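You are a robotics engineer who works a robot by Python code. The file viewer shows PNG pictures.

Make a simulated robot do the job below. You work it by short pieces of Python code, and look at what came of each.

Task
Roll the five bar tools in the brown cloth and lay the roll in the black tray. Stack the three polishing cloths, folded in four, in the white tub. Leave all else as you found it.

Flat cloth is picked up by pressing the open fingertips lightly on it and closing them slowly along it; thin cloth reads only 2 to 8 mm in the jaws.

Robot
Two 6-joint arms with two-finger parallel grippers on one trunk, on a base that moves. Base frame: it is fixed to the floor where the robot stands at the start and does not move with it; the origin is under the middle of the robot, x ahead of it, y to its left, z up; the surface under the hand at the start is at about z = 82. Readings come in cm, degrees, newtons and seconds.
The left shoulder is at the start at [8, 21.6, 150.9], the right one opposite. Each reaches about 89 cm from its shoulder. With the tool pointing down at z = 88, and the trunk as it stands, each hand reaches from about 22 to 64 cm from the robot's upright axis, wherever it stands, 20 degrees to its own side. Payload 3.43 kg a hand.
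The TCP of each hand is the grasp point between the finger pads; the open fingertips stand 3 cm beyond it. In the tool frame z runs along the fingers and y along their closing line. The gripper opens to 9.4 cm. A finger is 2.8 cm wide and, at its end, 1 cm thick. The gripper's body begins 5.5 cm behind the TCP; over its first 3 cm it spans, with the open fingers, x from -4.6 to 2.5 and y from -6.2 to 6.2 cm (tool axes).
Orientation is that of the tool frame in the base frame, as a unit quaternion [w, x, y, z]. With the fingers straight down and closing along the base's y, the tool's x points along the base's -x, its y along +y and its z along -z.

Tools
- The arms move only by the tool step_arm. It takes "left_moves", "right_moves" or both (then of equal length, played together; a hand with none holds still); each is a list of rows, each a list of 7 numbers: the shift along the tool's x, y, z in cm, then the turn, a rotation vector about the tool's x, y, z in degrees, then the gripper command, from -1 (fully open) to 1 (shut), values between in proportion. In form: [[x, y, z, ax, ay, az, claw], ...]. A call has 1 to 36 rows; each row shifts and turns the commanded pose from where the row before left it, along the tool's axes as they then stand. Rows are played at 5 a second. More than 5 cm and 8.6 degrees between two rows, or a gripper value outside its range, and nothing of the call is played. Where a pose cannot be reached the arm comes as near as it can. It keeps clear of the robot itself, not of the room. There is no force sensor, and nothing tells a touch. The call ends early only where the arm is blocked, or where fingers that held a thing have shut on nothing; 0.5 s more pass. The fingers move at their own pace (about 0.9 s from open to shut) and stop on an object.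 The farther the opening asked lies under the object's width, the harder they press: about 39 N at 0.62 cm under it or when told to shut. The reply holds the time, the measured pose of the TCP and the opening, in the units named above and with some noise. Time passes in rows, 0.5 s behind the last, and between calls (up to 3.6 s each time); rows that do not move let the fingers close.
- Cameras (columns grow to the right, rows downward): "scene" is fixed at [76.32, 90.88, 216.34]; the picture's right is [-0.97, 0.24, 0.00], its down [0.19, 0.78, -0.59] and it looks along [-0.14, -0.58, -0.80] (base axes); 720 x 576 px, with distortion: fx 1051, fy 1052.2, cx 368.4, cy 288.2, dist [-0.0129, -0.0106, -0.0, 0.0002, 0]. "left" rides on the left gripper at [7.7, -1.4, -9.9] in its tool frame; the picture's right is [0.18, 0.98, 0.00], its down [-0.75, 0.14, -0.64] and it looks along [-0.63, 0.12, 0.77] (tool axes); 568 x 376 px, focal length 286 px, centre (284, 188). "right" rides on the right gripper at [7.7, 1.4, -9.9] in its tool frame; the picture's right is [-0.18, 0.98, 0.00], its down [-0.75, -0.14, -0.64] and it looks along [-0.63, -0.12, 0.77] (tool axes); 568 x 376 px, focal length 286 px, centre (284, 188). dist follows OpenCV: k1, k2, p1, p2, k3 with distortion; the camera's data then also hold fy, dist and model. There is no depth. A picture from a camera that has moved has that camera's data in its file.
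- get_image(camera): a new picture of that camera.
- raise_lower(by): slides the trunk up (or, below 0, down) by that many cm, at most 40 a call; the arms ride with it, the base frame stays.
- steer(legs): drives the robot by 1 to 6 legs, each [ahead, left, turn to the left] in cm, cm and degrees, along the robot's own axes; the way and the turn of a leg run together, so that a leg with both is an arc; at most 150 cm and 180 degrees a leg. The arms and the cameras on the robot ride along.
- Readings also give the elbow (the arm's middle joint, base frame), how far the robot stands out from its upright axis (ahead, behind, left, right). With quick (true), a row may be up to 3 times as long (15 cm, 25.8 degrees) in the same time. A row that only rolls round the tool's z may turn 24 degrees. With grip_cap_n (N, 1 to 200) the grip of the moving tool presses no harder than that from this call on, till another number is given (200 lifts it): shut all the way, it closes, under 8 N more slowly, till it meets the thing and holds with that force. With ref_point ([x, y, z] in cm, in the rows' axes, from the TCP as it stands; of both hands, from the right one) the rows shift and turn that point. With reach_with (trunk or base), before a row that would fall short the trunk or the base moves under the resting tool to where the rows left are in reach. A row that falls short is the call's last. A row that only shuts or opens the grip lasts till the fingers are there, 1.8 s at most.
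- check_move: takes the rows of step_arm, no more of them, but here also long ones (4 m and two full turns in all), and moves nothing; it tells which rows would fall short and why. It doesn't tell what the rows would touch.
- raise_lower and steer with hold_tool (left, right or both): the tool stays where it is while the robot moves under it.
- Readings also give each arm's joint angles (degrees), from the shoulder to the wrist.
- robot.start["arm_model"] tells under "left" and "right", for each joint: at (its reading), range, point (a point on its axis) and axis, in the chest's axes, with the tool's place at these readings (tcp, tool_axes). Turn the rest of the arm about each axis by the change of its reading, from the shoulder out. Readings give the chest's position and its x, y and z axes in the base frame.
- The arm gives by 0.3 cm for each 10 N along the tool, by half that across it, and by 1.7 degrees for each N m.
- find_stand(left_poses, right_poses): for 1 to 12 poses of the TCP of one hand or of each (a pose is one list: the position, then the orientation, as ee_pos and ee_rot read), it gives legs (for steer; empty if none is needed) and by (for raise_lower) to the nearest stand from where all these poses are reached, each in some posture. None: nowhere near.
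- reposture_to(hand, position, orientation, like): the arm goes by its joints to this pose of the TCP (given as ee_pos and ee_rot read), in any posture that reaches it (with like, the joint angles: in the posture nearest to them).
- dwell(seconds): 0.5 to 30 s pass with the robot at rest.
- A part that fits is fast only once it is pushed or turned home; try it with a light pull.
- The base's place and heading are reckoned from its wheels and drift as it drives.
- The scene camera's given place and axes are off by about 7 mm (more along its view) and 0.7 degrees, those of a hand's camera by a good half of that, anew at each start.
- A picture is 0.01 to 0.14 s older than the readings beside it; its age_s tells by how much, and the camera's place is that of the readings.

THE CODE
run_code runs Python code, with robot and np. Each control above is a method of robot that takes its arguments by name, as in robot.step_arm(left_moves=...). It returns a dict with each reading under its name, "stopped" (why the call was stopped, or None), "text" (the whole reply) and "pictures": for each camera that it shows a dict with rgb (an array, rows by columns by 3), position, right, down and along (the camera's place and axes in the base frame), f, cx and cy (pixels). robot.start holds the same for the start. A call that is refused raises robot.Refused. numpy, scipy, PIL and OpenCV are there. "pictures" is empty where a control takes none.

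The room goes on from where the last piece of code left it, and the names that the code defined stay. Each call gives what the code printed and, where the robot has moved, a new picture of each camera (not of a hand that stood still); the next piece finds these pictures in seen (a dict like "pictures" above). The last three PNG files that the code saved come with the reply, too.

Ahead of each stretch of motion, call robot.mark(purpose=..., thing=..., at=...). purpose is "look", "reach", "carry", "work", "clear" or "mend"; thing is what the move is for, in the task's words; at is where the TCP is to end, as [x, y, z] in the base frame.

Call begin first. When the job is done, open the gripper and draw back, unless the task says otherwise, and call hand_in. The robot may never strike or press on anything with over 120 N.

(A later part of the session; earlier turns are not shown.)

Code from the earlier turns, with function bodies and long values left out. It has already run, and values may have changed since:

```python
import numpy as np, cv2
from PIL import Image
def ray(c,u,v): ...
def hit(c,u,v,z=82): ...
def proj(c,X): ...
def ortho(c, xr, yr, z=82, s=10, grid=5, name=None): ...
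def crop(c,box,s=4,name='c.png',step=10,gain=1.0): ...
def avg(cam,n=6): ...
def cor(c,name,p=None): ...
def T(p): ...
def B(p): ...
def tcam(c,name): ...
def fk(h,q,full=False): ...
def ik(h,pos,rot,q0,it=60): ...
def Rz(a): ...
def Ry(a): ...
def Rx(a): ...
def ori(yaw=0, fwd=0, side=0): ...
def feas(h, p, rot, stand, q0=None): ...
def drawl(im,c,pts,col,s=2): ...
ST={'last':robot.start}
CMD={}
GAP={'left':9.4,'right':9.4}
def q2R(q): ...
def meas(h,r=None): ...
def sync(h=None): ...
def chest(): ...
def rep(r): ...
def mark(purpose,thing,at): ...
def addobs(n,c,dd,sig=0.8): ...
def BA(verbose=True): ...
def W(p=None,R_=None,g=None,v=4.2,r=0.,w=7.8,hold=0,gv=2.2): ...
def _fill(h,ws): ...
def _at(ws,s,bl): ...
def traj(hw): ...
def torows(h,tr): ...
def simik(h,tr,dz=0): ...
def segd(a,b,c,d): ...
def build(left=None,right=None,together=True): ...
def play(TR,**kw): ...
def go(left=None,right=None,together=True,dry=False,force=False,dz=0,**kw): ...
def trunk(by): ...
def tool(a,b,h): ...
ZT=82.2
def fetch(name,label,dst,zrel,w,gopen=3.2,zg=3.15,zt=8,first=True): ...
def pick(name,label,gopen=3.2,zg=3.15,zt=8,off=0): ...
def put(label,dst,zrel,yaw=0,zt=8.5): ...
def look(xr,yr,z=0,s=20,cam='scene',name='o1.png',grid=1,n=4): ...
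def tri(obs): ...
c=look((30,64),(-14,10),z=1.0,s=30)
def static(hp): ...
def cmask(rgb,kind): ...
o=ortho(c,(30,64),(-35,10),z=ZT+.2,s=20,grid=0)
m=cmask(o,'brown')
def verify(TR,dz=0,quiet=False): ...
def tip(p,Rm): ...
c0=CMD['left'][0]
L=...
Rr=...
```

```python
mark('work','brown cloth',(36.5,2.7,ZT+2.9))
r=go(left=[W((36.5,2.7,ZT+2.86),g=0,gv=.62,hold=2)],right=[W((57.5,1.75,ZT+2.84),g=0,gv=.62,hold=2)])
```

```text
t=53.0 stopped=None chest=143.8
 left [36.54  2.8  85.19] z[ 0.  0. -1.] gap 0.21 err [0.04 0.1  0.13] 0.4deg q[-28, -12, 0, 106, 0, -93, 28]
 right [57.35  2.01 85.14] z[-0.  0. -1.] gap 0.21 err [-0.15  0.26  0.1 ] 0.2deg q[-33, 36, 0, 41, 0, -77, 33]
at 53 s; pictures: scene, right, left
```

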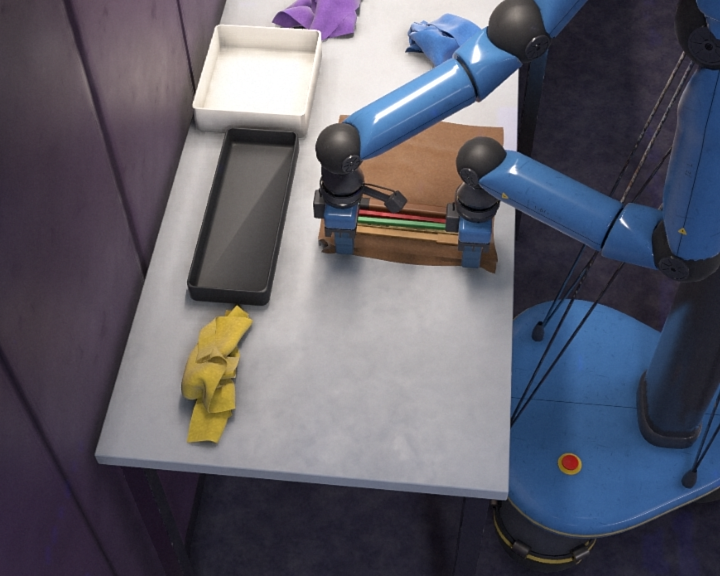

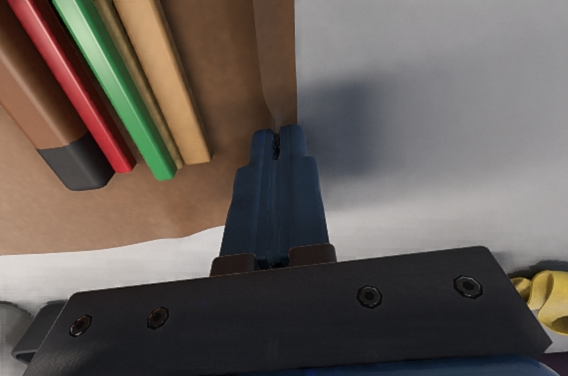

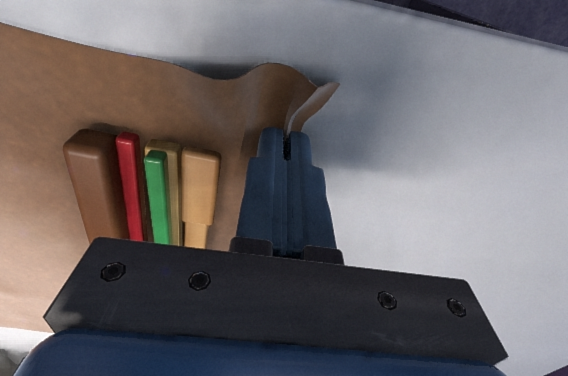

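```python
def TW(p,Rm=None,h=None,**k):
    return W(tip(p,Rm),Rm,**k)
mark('work','brown cloth',(36.5,-2,ZT+8))
a=ori(0); 
L=[TW((36.4,2.0,ZT+2.2),a,v=1.4,r=1.5),TW((36.4,-0.3,ZT+4.6),a,v=1.4,r=1.5),TW((36.4,-2.8,ZT+5.2),a,v=1.4)]
Rr=[TW((57.6,1.1,ZT+2.2),ori(0,0,4),v=1.4,r=1.5),TW((57.6,-1.2,ZT+4.6),ori(0,0,12),v=1.4,r=1.5),TW((57.6,-3.7,ZT+5.2),ori(0,0,20),v=1.4)]
r=go(left=L,right=Rr)
```

```text
t=55.1 stopped=None chest=143.8
 left [36.39 -2.73 90.29] z[-0.  0. -1.] gap 0.21 err [-0.01  0.07 -0.11] 0.4deg q[-37, -8, 0, 111, 0, -103, 38]
 right [57.43 -4.62 90.14] z[ 0.    0.34 -0.94] gap 0.21 err [-0.17  0.11 -0.08] 0.2deg q[-19, 21, 0, 73, 19, -87, 19]
at 55 s; pictures: scene, right, left
```

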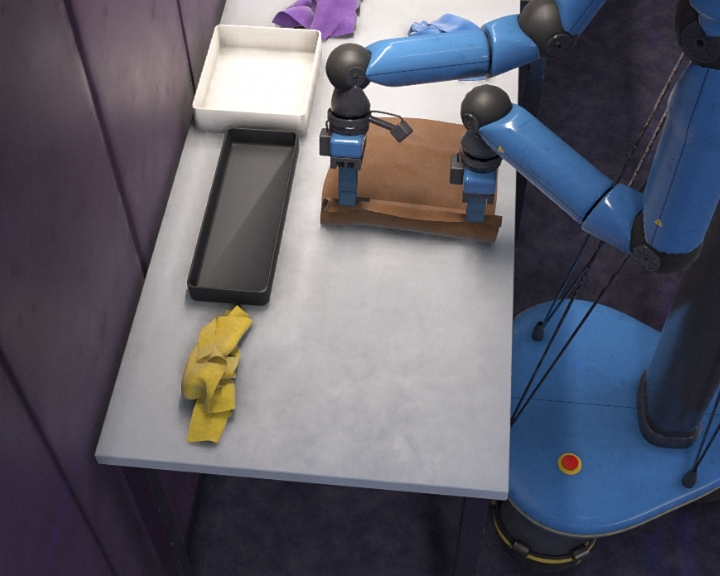

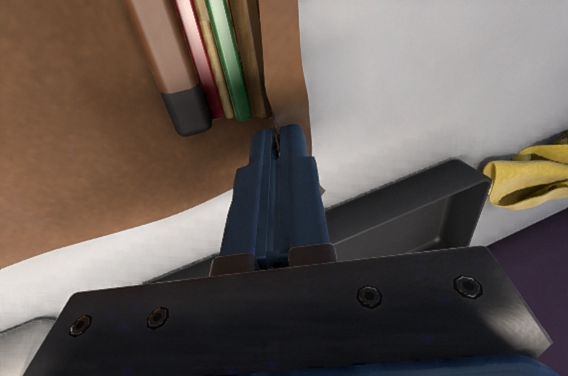

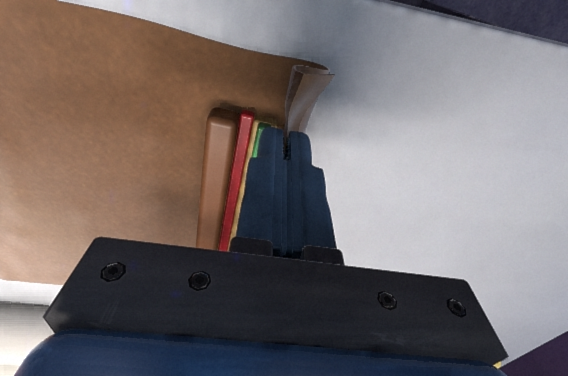

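```python
def multi(xr,yr,z=0,s=20,cams=('scene','left','right'),name='o1.png',grid=1,n=3):
    C={k:tcam(avg(k,n),k) for k in cams}
    ims=[ortho(C[k],xr,yr,z=ZT+z,s=s,grid=grid) for k in cams]
    Image.fromarray(np.concatenate(ims,1)).save(name); return C
C=multi((29,65),(-16,6),z=1.0,s=24)
crop(C['left'],(170,40,370,260),4,'a.png'); crop(C['right'],(110,0,330,200),4,'b.png')
```

```text
at 55 s; pictures: o1.png, a.png, b.png
```

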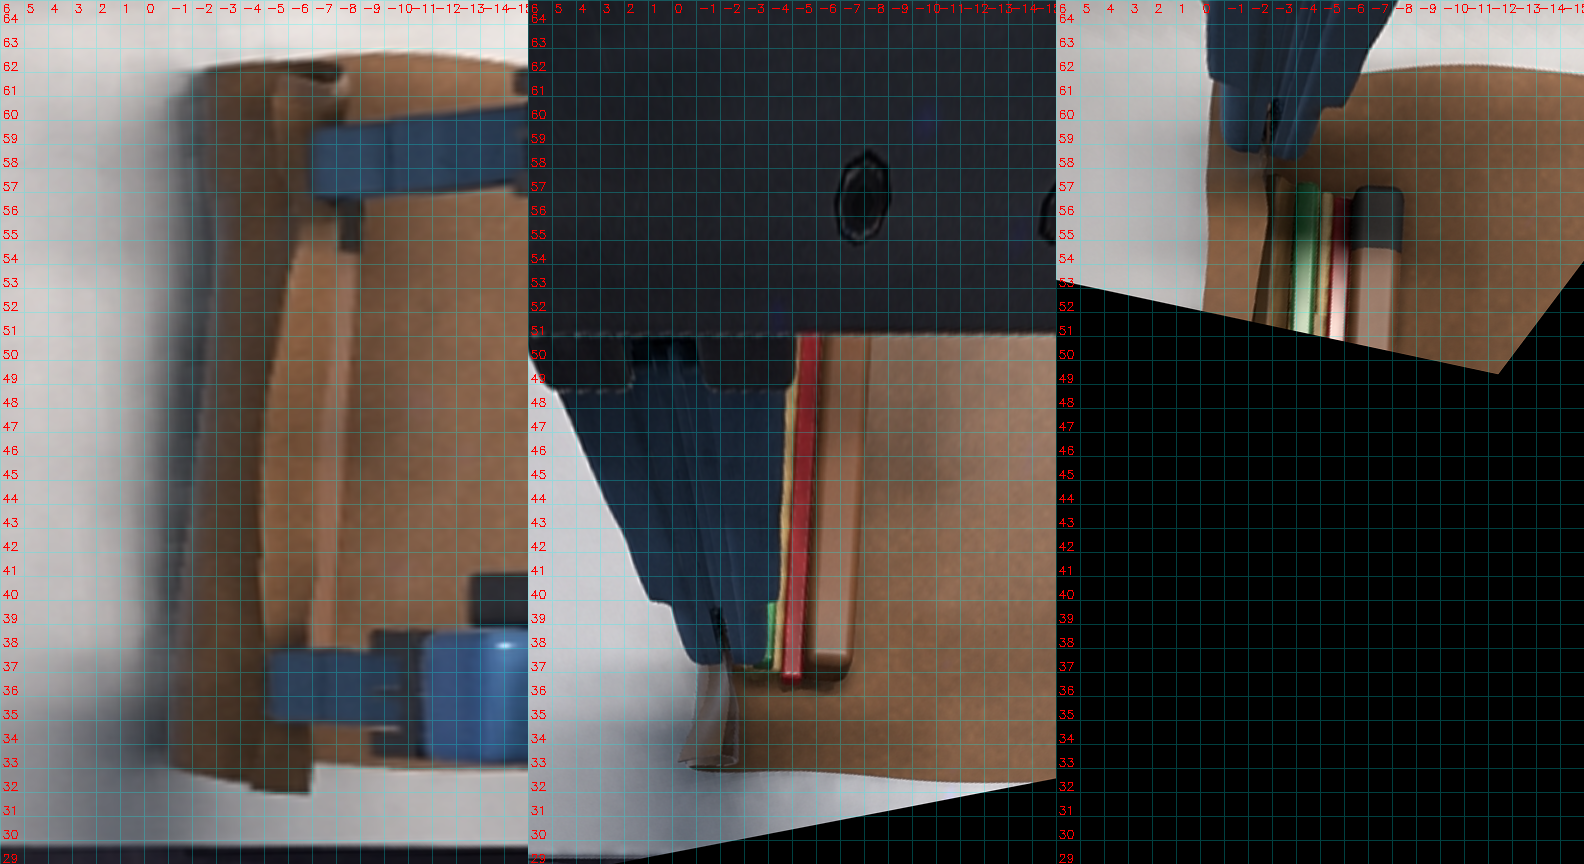

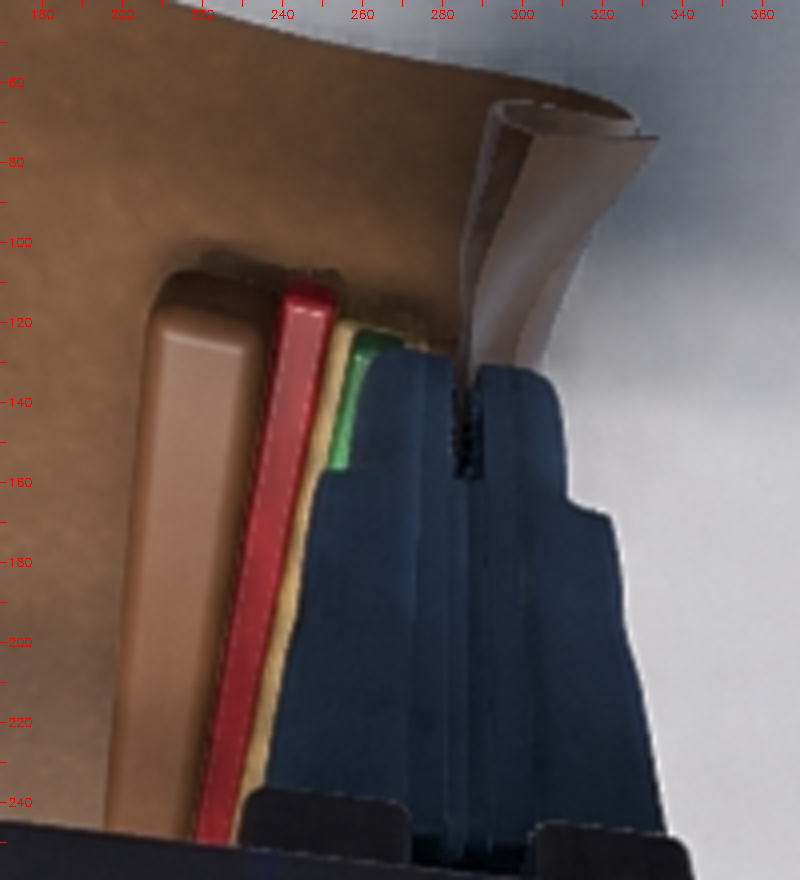

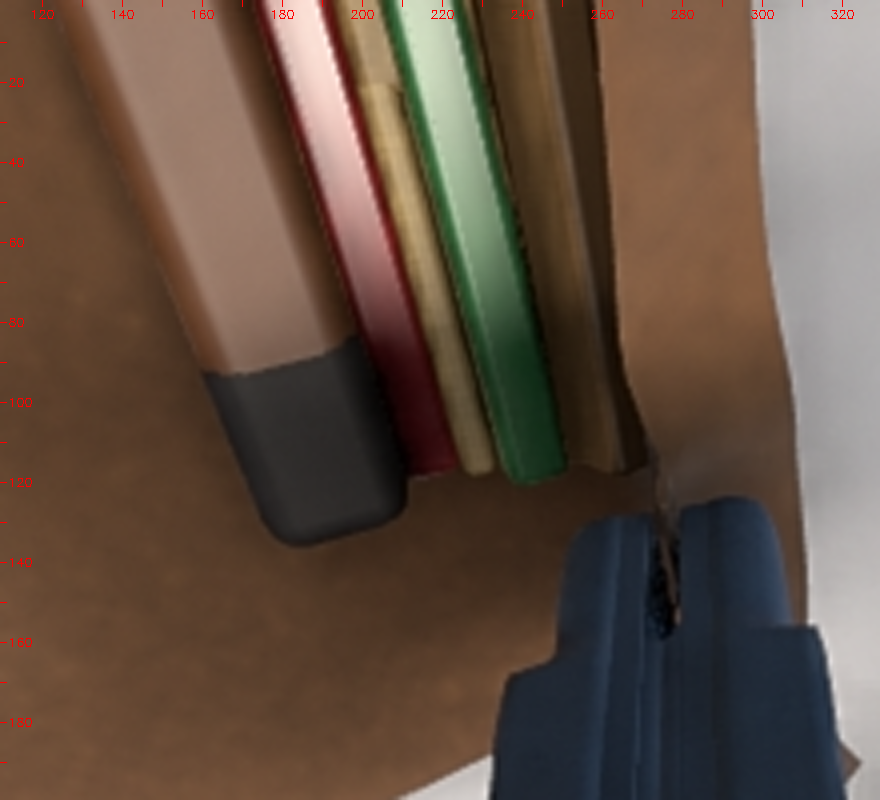

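```python
mark('work','brown cloth',(36.4,-8,ZT+6))
a=ori(0)
L=[TW((36.4,-6.0,ZT+4.8),a,v=1.2,r=1.5),TW((36.4,-7.9,ZT+3.1),a,v=1.2)]
Rr=[TW((57.6,-6.9,ZT+4.8),ori(0,0,30),v=1.2,r=1.5),TW((57.6,-8.9,ZT+3.1),ori(0,0,36),v=1.2)]
r=go(left=L,right=Rr)
C=multi((29,65),(-16,6),z=1.0,s=24)
crop(C['left'],(170,40,420,260),4,'a.png'); crop(C['right'],(150,0,400,200),4,'b.png')
```

```text
t=57.0 stopped=None chest=143.8
 left [36.41 -7.83 88.19] z[-0.  0. -1.] gap 0.21 err [ 0.01  0.07 -0.11] 0.4deg q[-44, -3, 0, 102, 0, -99, 44]
 right [ 57.46 -10.57  87.63] z[-0.    0.59 -0.81] gap 0.21 err [-0.14  0.1  -0.1 ] 0.1deg q[-6, 18, 0, 68, 36, -83, 2]
at 57 s; pictures: scene, right, left, o1.png, a.png, b.png
```

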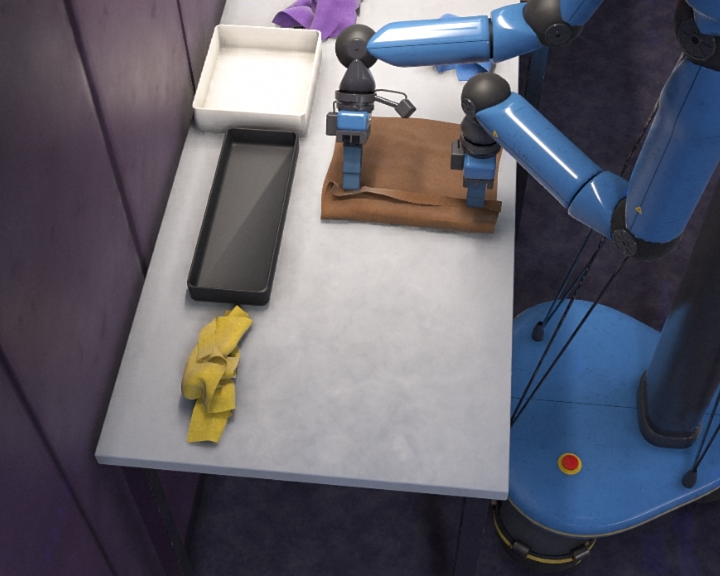

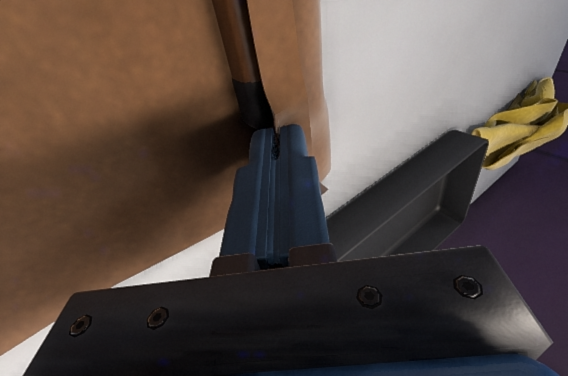

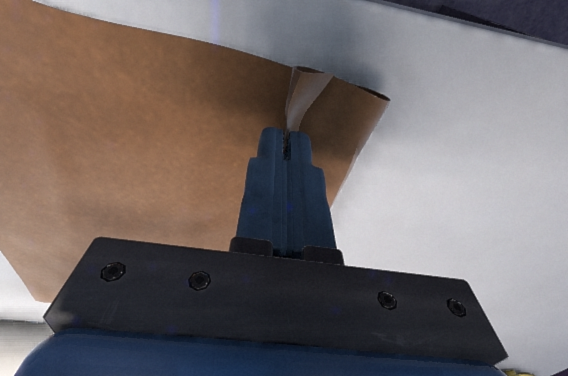

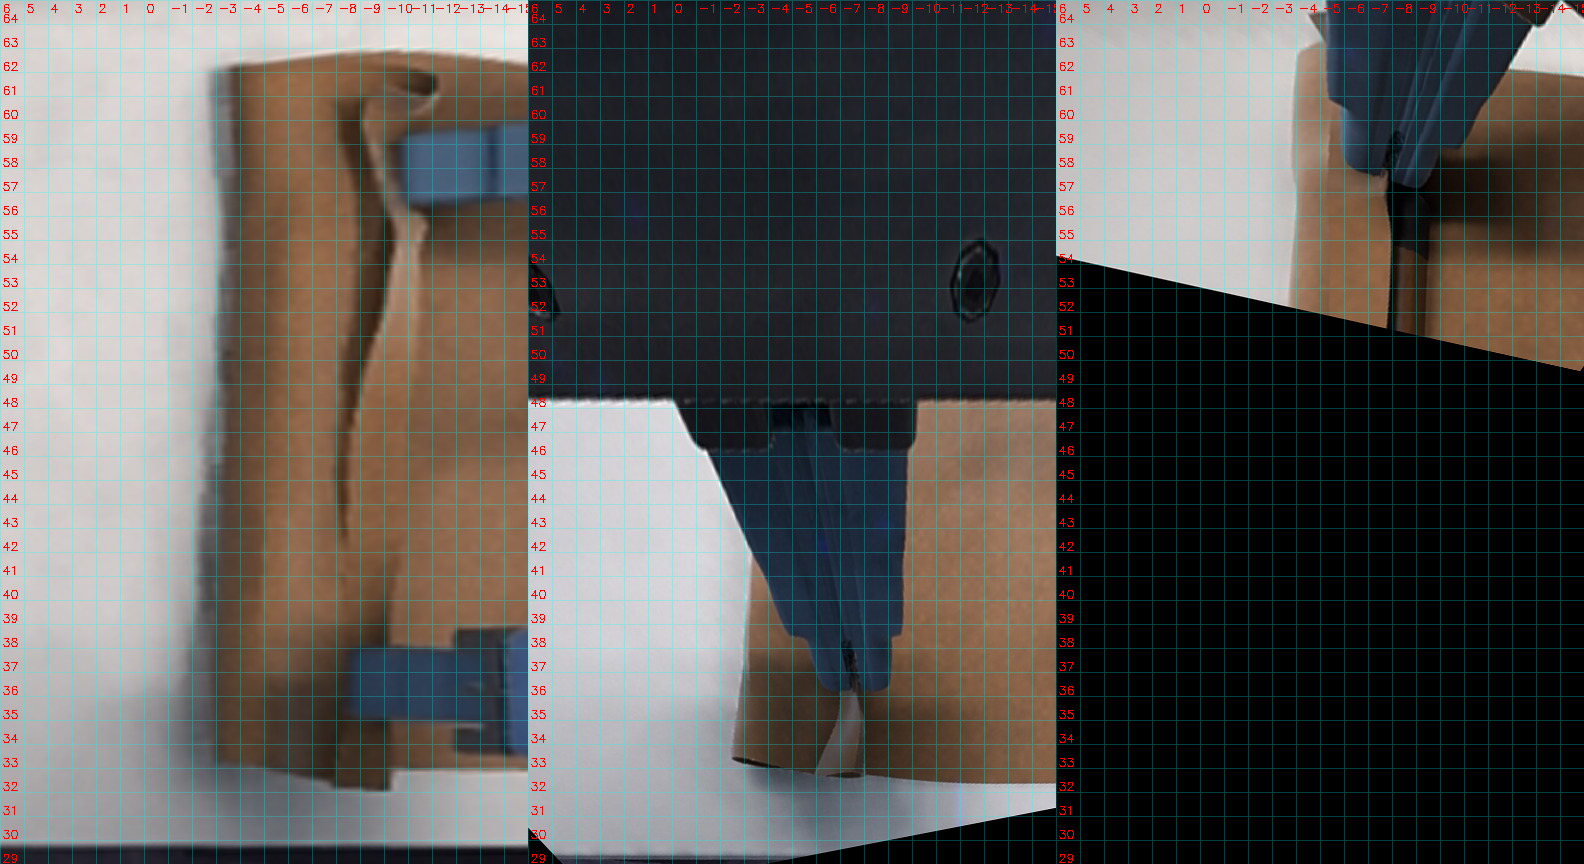

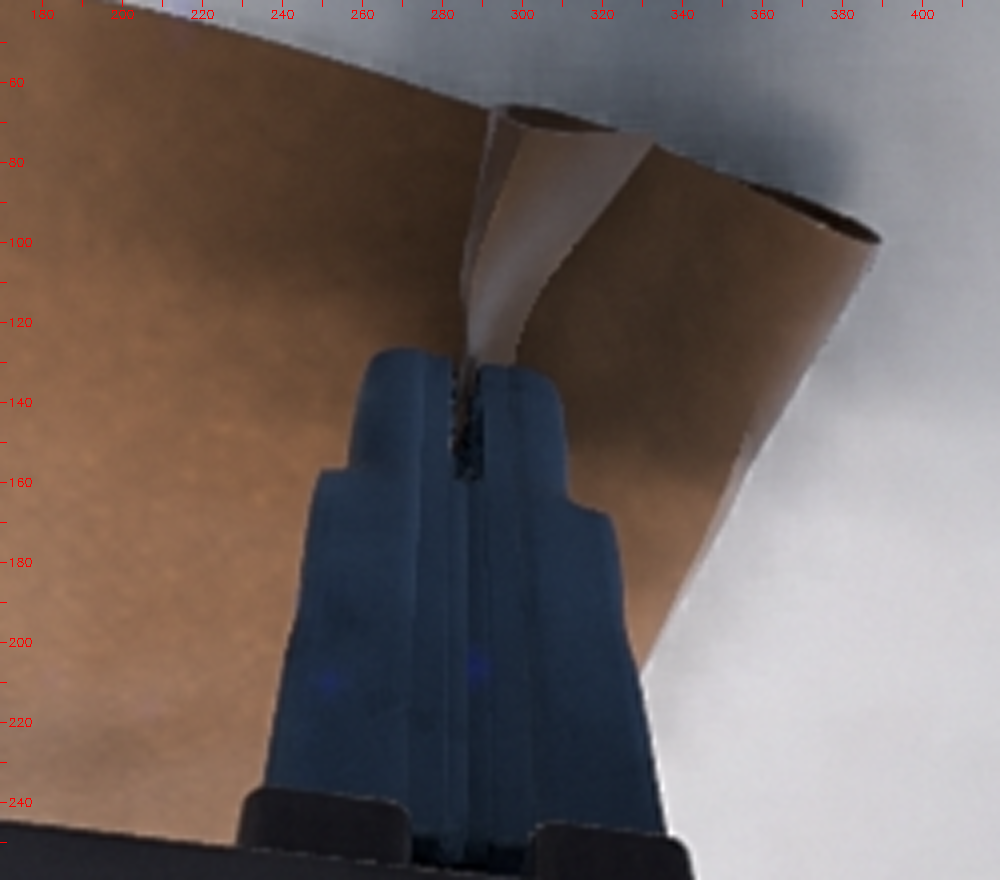

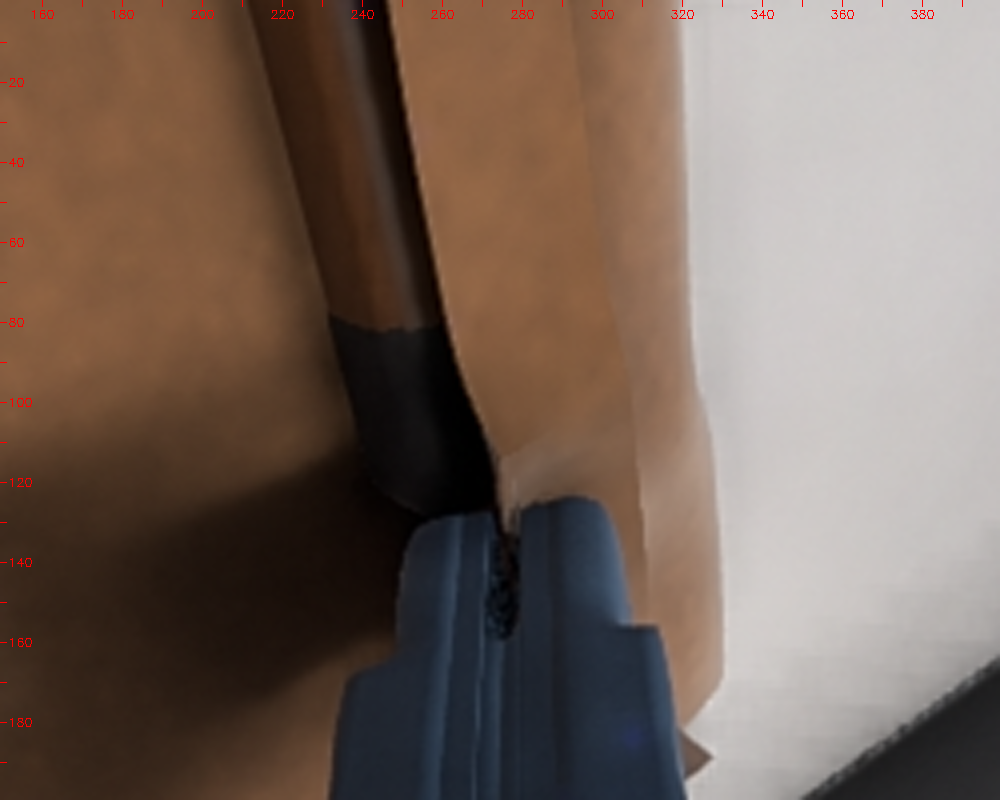

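```python
mark('clear','brown cloth',(38,-13,ZT+12))
a=ori(0); b=ori(0,0,36)
L=[W(g=3.2,gv=1.7,hold=1),TW((36.4,-12.2,ZT+3.0),a,v=1.8,r=1.5),TW((37,-12.5,ZT+9),a,v=3)]
Rr=[W(g=3.2,gv=1.7,hold=1),TW((57.6,-13.6,ZT+3.4),b,v=1.8,r=1.5),TW((56,-24,ZT+9),ori(0,0,12),v=3.5)]
go(left=L,right=Rr,dry=True)
r=go(left=L,right=Rr)
C=multi((29,65),(-34,4),z=1.0,s=16,cams=('scene','left'))
```

```text
left rows 11 ik miss 0.01cm 0.0deg @10 max dq 3 j6 min -109 j4 min 97 elbow zmin 107 body low 11.5 qend [-48, 4, 0, 105, 0, -109, 49]
right rows 11 ik miss 0.01cm 0.0deg @4 max dq 7 j6 min -105 j4 min 68 elbow zmin 110 body low 6.3 qend [2, 14, 0, 91, 12, -105, 1]
arm-arm clearance 5.8 @10
t=60.4 stopped=None chest=143.8
 left [ 37.   -12.42  94.11] z[-0.  0. -1.] gap 3.22 err [-0.    0.08 -0.09] 0.3deg q[-48, 4, 0, 105, 0, -109, 49]
 right [ 55.89 -24.56  94.04] z[-0.    0.21 -0.98] gap 3.22 err [-0.11  0.07 -0.09] 0.3deg q[2, 14, 0, 91, 12, -105, 1]
at 60 s; pictures: scene, right, left, o1.png
```

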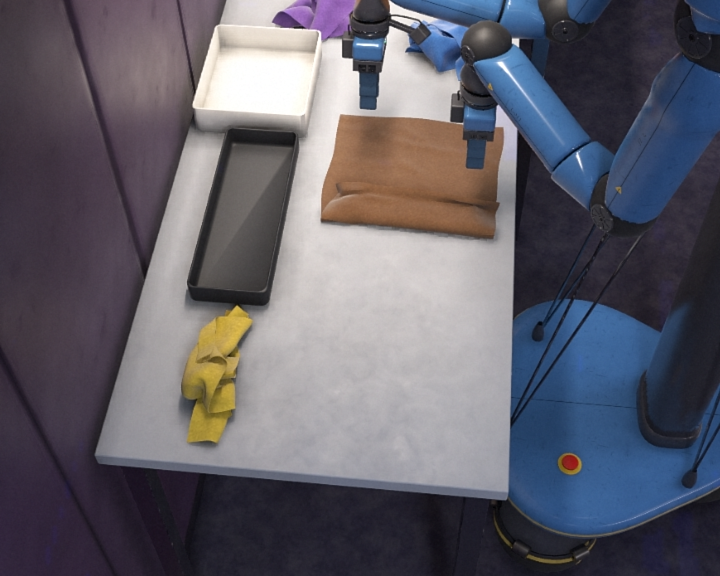

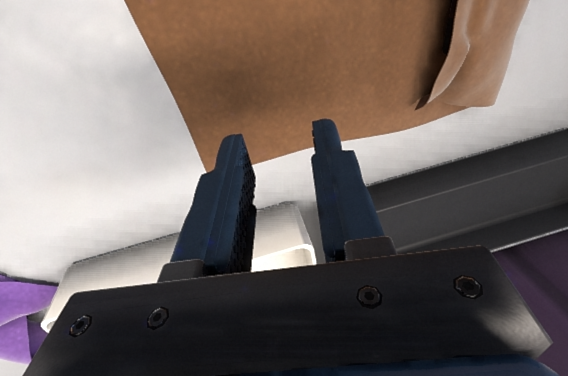

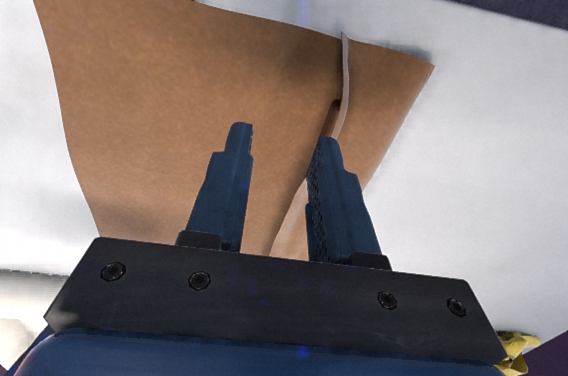

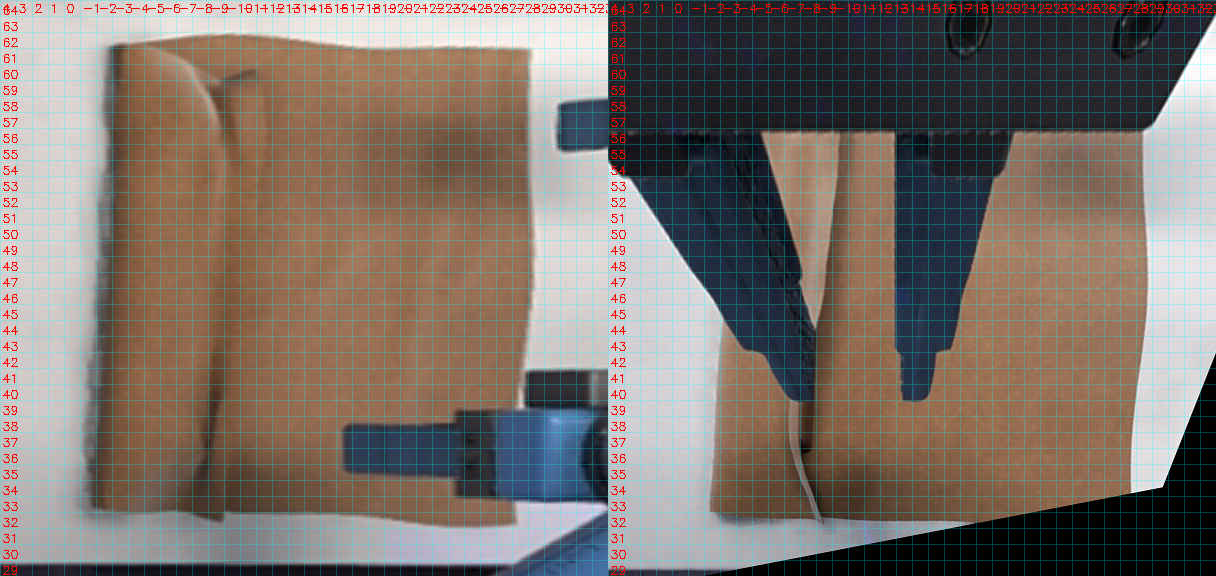

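```python
Rc=tcam(avg('right'),'right')
crop(C['scene'],(310,160,510,250),7,'a.png',gain=1.2); crop(C['left'],(250,10,450,260),4,'b.png',gain=1.3); crop(Rc,(390,0,550,130),6,'c.png',gain=1.2)
```

```text
at 60 s; pictures: a.png, b.png, c.png
```

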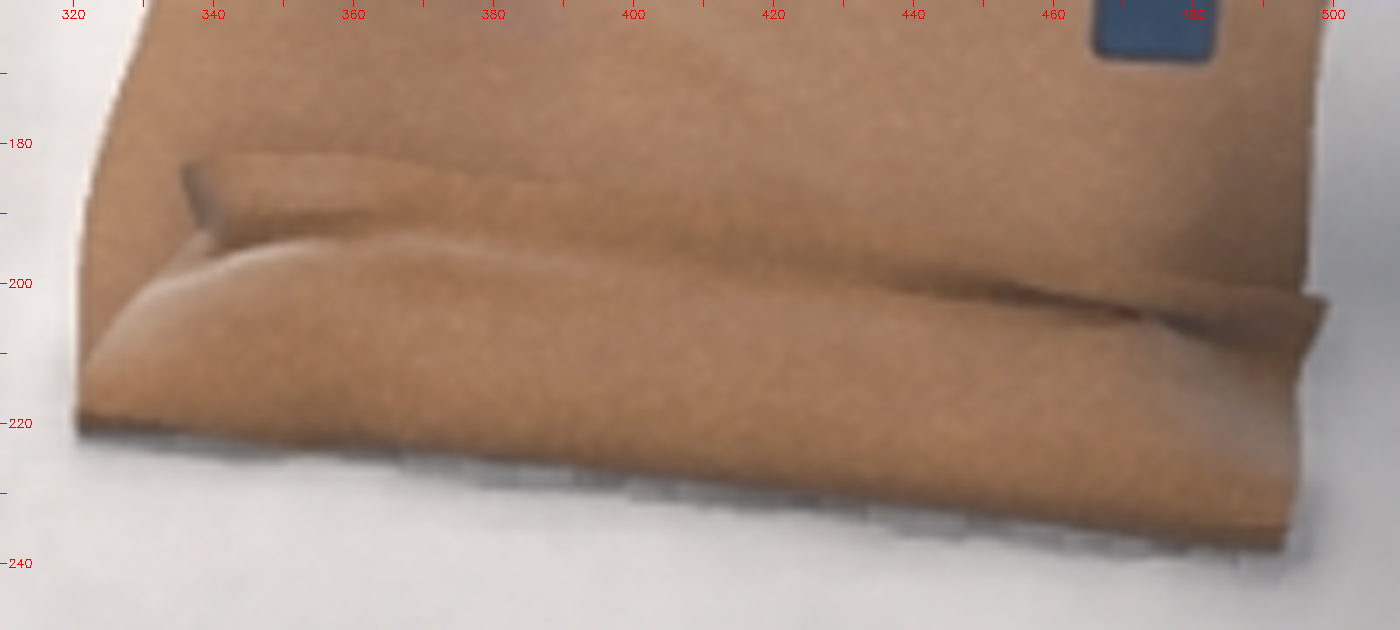

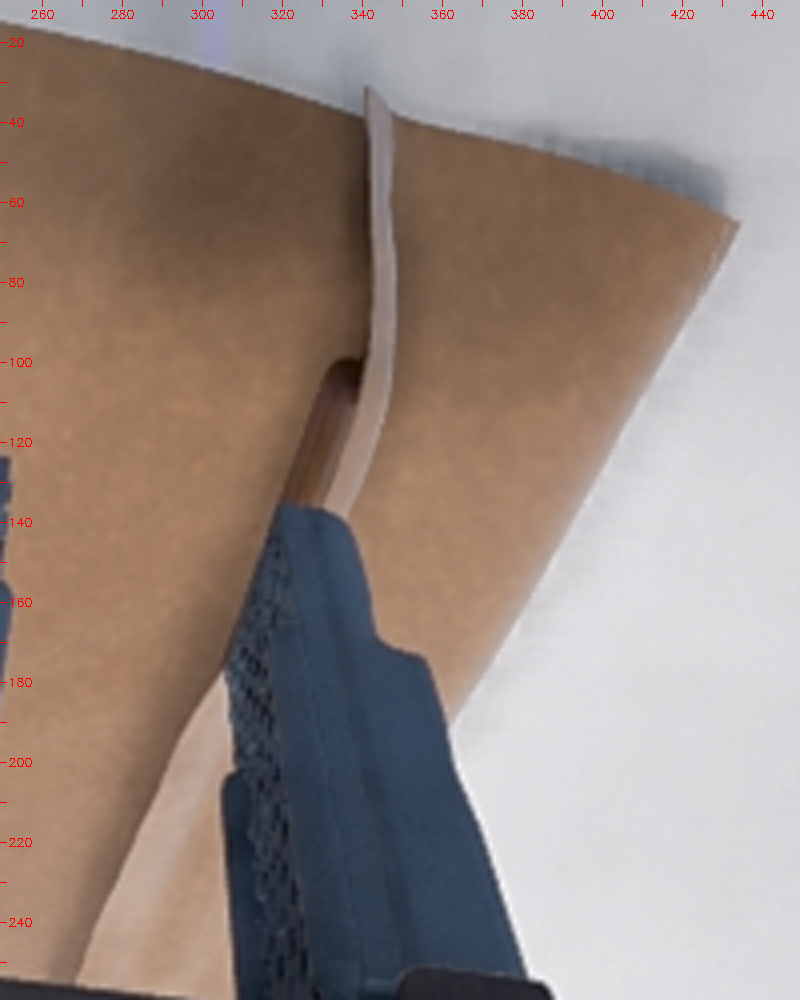

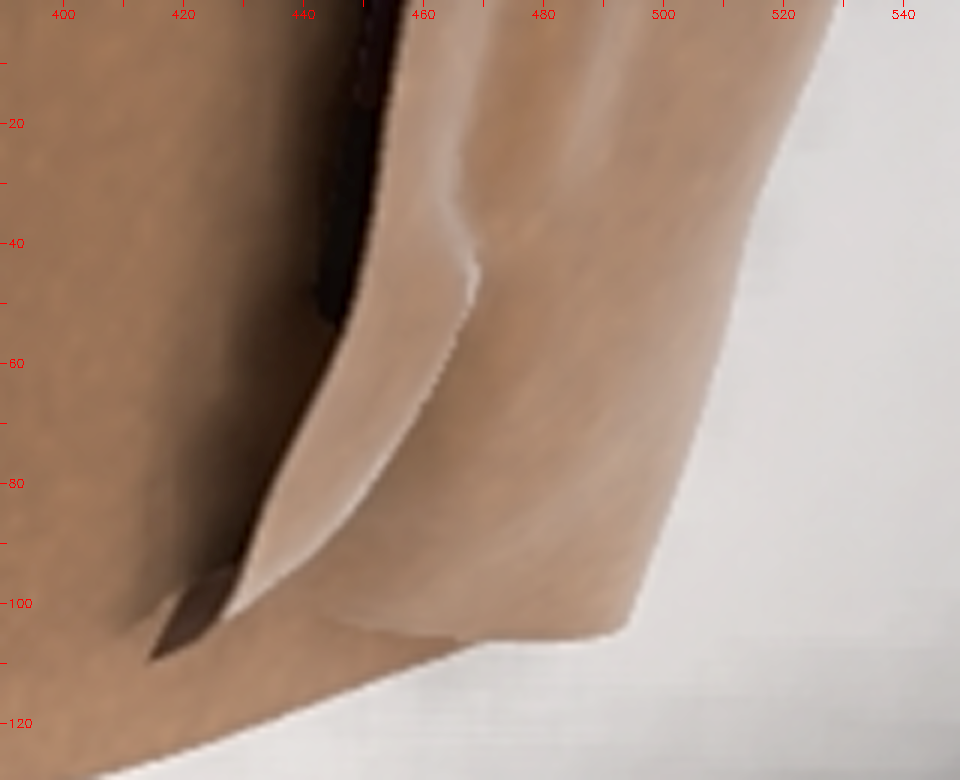

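```python
mark('reach','brown cloth',(37,-21.5,ZT+12))
r=robot.steer(legs=[[0,-9,0]]); ST['last']=r; sync(); rep(r); print(r['robot x, y, heading'],chest())
C=multi((29,65),(-36,2),z=.15,s=14,grid=2)
```

```text
t=62.1 stopped=None chest=143.8
 left [ 36.95 -21.48  94.13] z[-0.  0. -1.] gap 3.22 err [0. 0. 0.] 0.0deg q[-48, 4, 0, 105, 0, -109, 49]
 right [ 55.88 -33.62  93.97] z[-0.    0.21 -0.98] gap 3.22 err [0. 0. 0.] 0.0deg q[2, 14, 0, 91, 13, -105, 1]
[-1.58, -15.25, -20.9] (array([  3.99, -14.97, 143.8 ]), array([[ 1.,  0.,  0.],
       [-0.,  1., -0.],
       [-0.,  0.,  1.]]))
at 62 s; pictures: scene, right, left, o1.png
```

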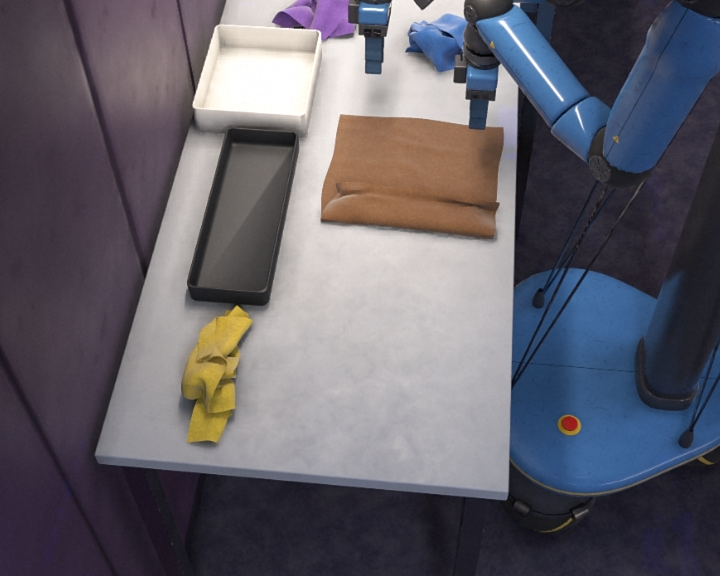

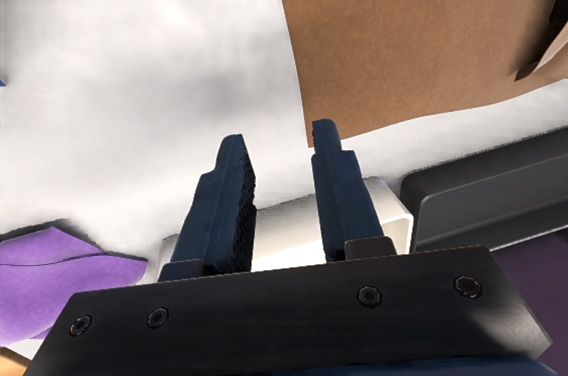

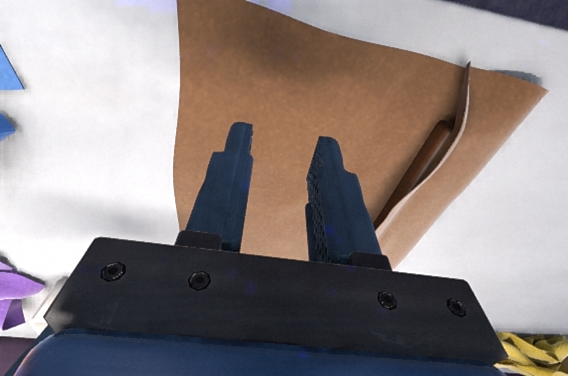

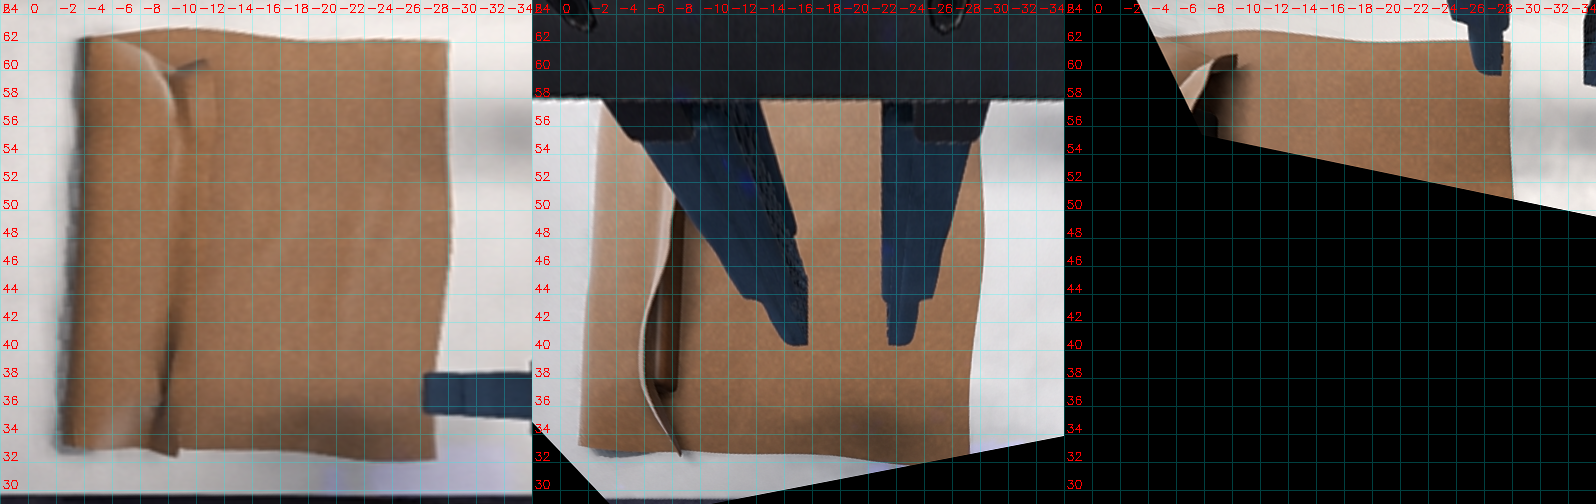

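```python
ZC=85.17   # TCP height at which vertical fingertips touch
mark('reach','brown cloth',(55.5,-28.25,ZC))
L=[W((46,-17,ZT+10.5),ori(0),g=2.4,r=4),W((55.5,-20,ZT+9),r=4),W((55.5,-28.25,ZT+7),r=2),W((55.5,-28.25,ZC+.8),r=.3,v=2.2),W((55.5,-28.25,ZC-.17),v=.6)]
Rr=[W((45,-36,ZT+11.5),ori(0,0,6),g=2.4,r=4),W((37.5,-33,ZT+9.5),ori(0),r=4),W((37.5,-27.6,ZT+7),r=2),W((37.5,-27.6,ZC+.8),r=.3,v=2.2),W((37.5,-27.6,ZC-.17),v=.6)]
TR=go(left=L,right=Rr,dry=True)
sv=dict(CMD),dict(GAP)
# dry run of the wind-over
def wind():
    P_=[(-23.5,6.5,-8,0),(-14,12,-22,4),(-3,12.5,-30,10),(4,9.3,-34,14),(6,4,-35,15),(5.8,.9,-35,15)]
    L=[TW((55.6,v-.4,ZT+h),ori(0,0,a),v=2.6 if i<4 else 1.5,r=3) for i,(v,h,a,b) in enumerate(P_)]
    Rr=[TW((37.4,v+.4,ZT+h),ori(0,0,b),v=2.6 if i<4 else 1.5,r=3) for i,(v,h,a,b) in enumerate(P_)]
    return L,Rr
CMD['left']=(np.array([55.5,-27.15,ZC]),ori(0)); CMD['right']=(np.array([37.5,-26.5,ZC]),ori(0)); GAP.update(left=0,right=0)
go(*wind(),dry=True)
CMD.update(sv[0]); GAP.update(sv[1])
```

```text
left rows 11 ik miss 0.01cm 0.0deg @10 max dq 12 j6 min -108 j4 min 30 elbow zmin 108 body low 8.3 qend [-38, 41, 0, 30, 0, -71, 39]
right rows 11 ik miss 0.01cm 0.0deg @9 max dq 8 j6 min -109 j4 min 95 elbow zmin 107 body low 8.3 qend [-19, -13, 0, 106, 0, -93, 19]
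arm-arm clearance 2.6 @7
left rows 22 ik miss 0.01cm 0.0deg @21 max dq 11 j6 min -105 j4 min 45 elbow zmin 109 body low 4.3 qend [16, 17, 0, 65, 34, -92, -17]
right rows 22 ik miss 0.01cm 0.0deg @21 max dq 4 j6 min -112 j4 min 75 elbow zmin 107 body low 7.5 qend [-55, 15, 0, 75, 9, -77, 54]
arm-arm clearance 0.8 @14
at 62 s; pictures: none, as the robot has not moved
```

```python
r=play(TR)
mark('work','brown cloth',(55.5,-27.15,ZC))
r=go(left=[W((55.5,-27.15,ZC-.17),g=0,gv=.62,hold=2)],right=[W((37.5,-26.5,ZC-.17),g=0,gv=.62,hold=2)])
```

```text
t=65.3 stopped=None chest=143.8
 left [ 55.49 -28.03  85.2 ] z[ 0. -0. -1.] gap 2.42 err [-0.01  0.22  0.2 ] 0.4deg q[-39, 41, 0, 31, 0, -72, 39]
 right [ 37.51 -27.35  85.11] z[ 0. -0. -1.] gap 2.34 err [0.01 0.25 0.11] 0.3deg q[-20, -13, 0, 106, 0, -93, 19]
t=66.8 stopped=None chest=143.8
 left [ 55.53 -26.96  85.2 ] z[-0.   -0.01 -1.  ] gap 0.18 err [0.03 0.19 0.2 ] 0.6deg q[-38, 38, 0, 36, 0, -74, 38]
 right [ 37.52 -26.31  85.11] z[ 0. -0. -1.] gap 0.21 err [0.02 0.19 0.11] 0.3deg q[-22, -13, 0, 106, 0, -93, 22]
at 67 s; pictures: scene, right, left
```

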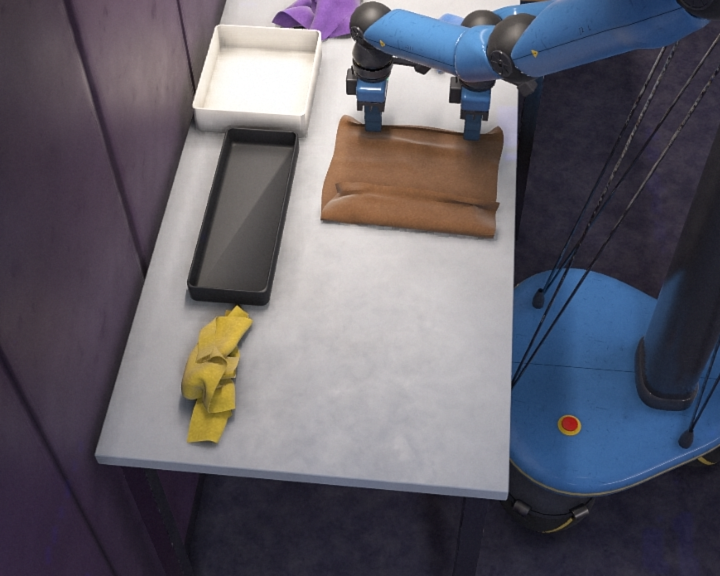

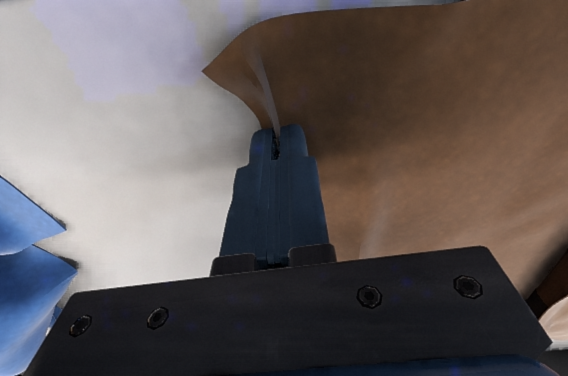

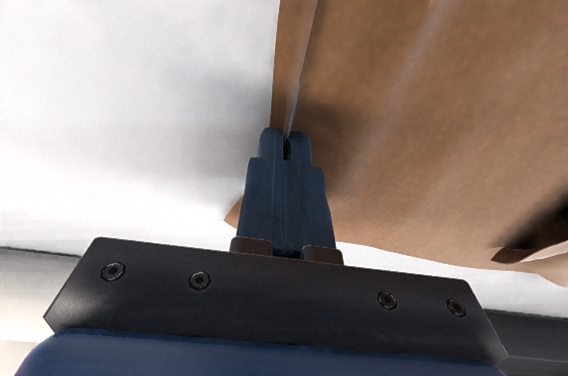

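```python
mark('work','brown cloth',(55.6,7,ZT+6))
P_=[(-23.5,6.5,-10,0),(-14,12,-25,6),(-3,12.5,-36,15),(3.8,9.3,-41,21),(5.6,4,-42,23)]
L=[TW((55.6,v-.4,ZT+h),ori(0,0,a),v=2.6 if i<4 else 1.5,r=3 if i<4 else 0) for i,(v,h,a,b) in enumerate(P_)]
Rr=[TW((37.4,v+.4,ZT+h),ori(0,0,b),v=2.6 if i<4 else 1.5,r=3 if i<4 else 0) for i,(v,h,a,b) in enumerate(P_)]
go(L,Rr,dry=True); r=go(L,Rr)
C=multi((29,65),(-20,14),z=1,s=14,grid=2)
```

```text
left rows 20 ik miss 0.02cm 0.0deg @19 max dq 12 j6 min -104 j4 min 43 elbow zmin 109 body low 6.2 qend [18, 18, 0, 67, 40, -98, -17]
right rows 20 ik miss 0.01cm 0.0deg @19 max dq 4 j6 min -110 j4 min 85 elbow zmin 107 body low 9.4 qend [-52, 10, 0, 85, 14, -77, 51]
arm-arm clearance 2.7 @14
t=71.3 stopped=None chest=143.8
 left [55.62  7.48 88.4 ] z[-0.   -0.67 -0.74] gap 0.18 err [ 0.02  0.27 -0.03] 0.2deg q[18, 18, 0, 66, 40, -98, -18]
 right [37.41  5.1  88.87] z[ 0.    0.39 -0.92] gap 0.21 err [ 0.01  0.27 -0.09] 0.3deg q[-53, 10, 0, 85, 14, -77, 52]
at 71 s; pictures: scene, right, left, o1.png
```

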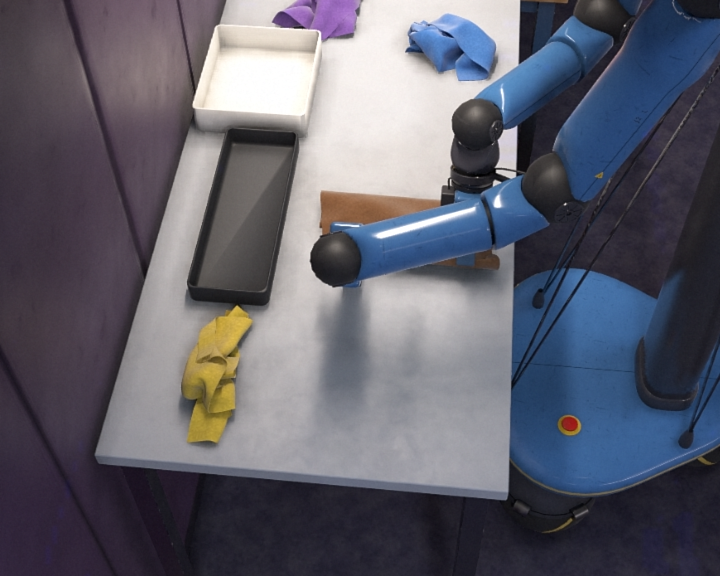

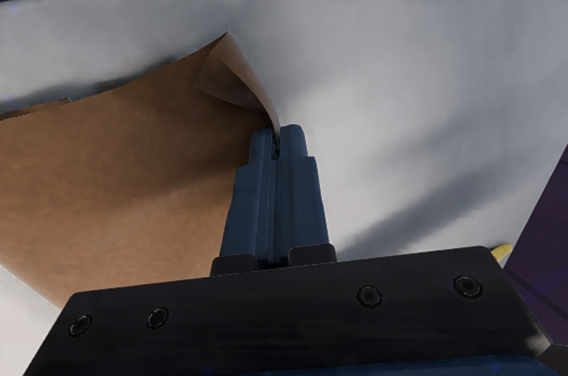

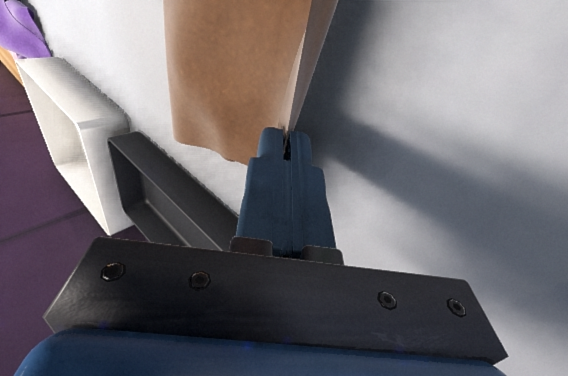

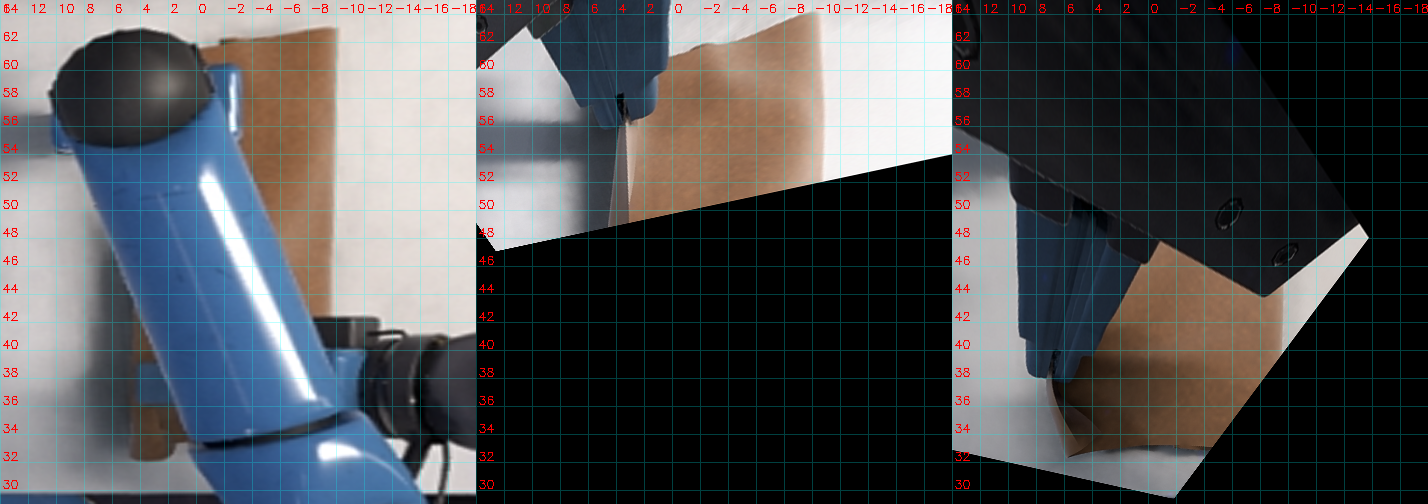

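```python
mark('work','brown cloth',(55.6,7,ZT+4))
a=ori(0,0,-38); b=ori(0,0,20)
r=go([TW((55.6,5.2,ZT+1.7),a,v=1.3)],[TW((37.4,6.0,ZT+1.0),b,v=1.3)])
mark('clear','brown cloth',(50,10,ZT+11))
L=[W(g=2.2,gv=1.2,hold=1),TW((55.6,9.5,ZT+2.0),a,v=2,r=1.5),TW((54,11,ZT+7.5),ori(0,0,-30),v=3,r=2),TW((52,9,ZT+9),ori(0,0,-22),g=6,v=3)]
Rr=[W(g=2.2,gv=1.2,hold=1),TW((37.4,10.3,ZT+.9),b,v=2,r=1.5),TW((37.4,8.5,ZT+7.5),ori(0,0,22),v=3,r=2),TW((38,-8,ZT+9),ori(0,0,15),g=4,v=4)]
go(L,Rr,dry=True); r=go(L,Rr)
C=multi((29,65),(-20,14),z=1,s=14,grid=2)
```

```text
t=72.4 stopped=None chest=143.8
 left [55.58  7.33 86.22] z[-0.   -0.62 -0.79] gap 0.18 err [-0.02  0.28 -0.04] 0.3deg q[17, 18, 0, 64, 36, -94, -18]
 right [37.39  5.17 85.94] z[-0.    0.34 -0.94] gap 0.21 err [-0.01  0.2  -0.08] 0.2deg q[-54, 12, 0, 78, 12, -74, 52]
left rows 14 ik miss 0.01cm 0.0deg @4 max dq 9 j6 min -109 j4 min 63 elbow zmin 109 body low 4.6 qend [15, 10, 0, 95, 22, -109, -9]
right rows 14 ik miss 0.02cm 0.0deg @4 max dq 7 j6 min -98 j4 min 72 elbow zmin 108 body low 6.8 qend [-41, -1, 0, 109, 12, -98, 43]
arm-arm clearance 2.6 @8
t=77.3 stopped=None chest=143.8
 left [51.99 10.24 93.89] z[ 0.   -0.38 -0.93] gap 5.98 err [-0.01  0.12 -0.09] 0.4deg q[16, 10, 0, 94, 23, -109, -9]
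 right [38.   -8.64 94.09] z[ 0.    0.25 -0.97] gap 4.11 err [-0.    0.14 -0.01] 0.3deg q[-41, -1, 0, 109, 11, -98, 43]
at 77 s; pictures: scene, right, left, o1.png
```

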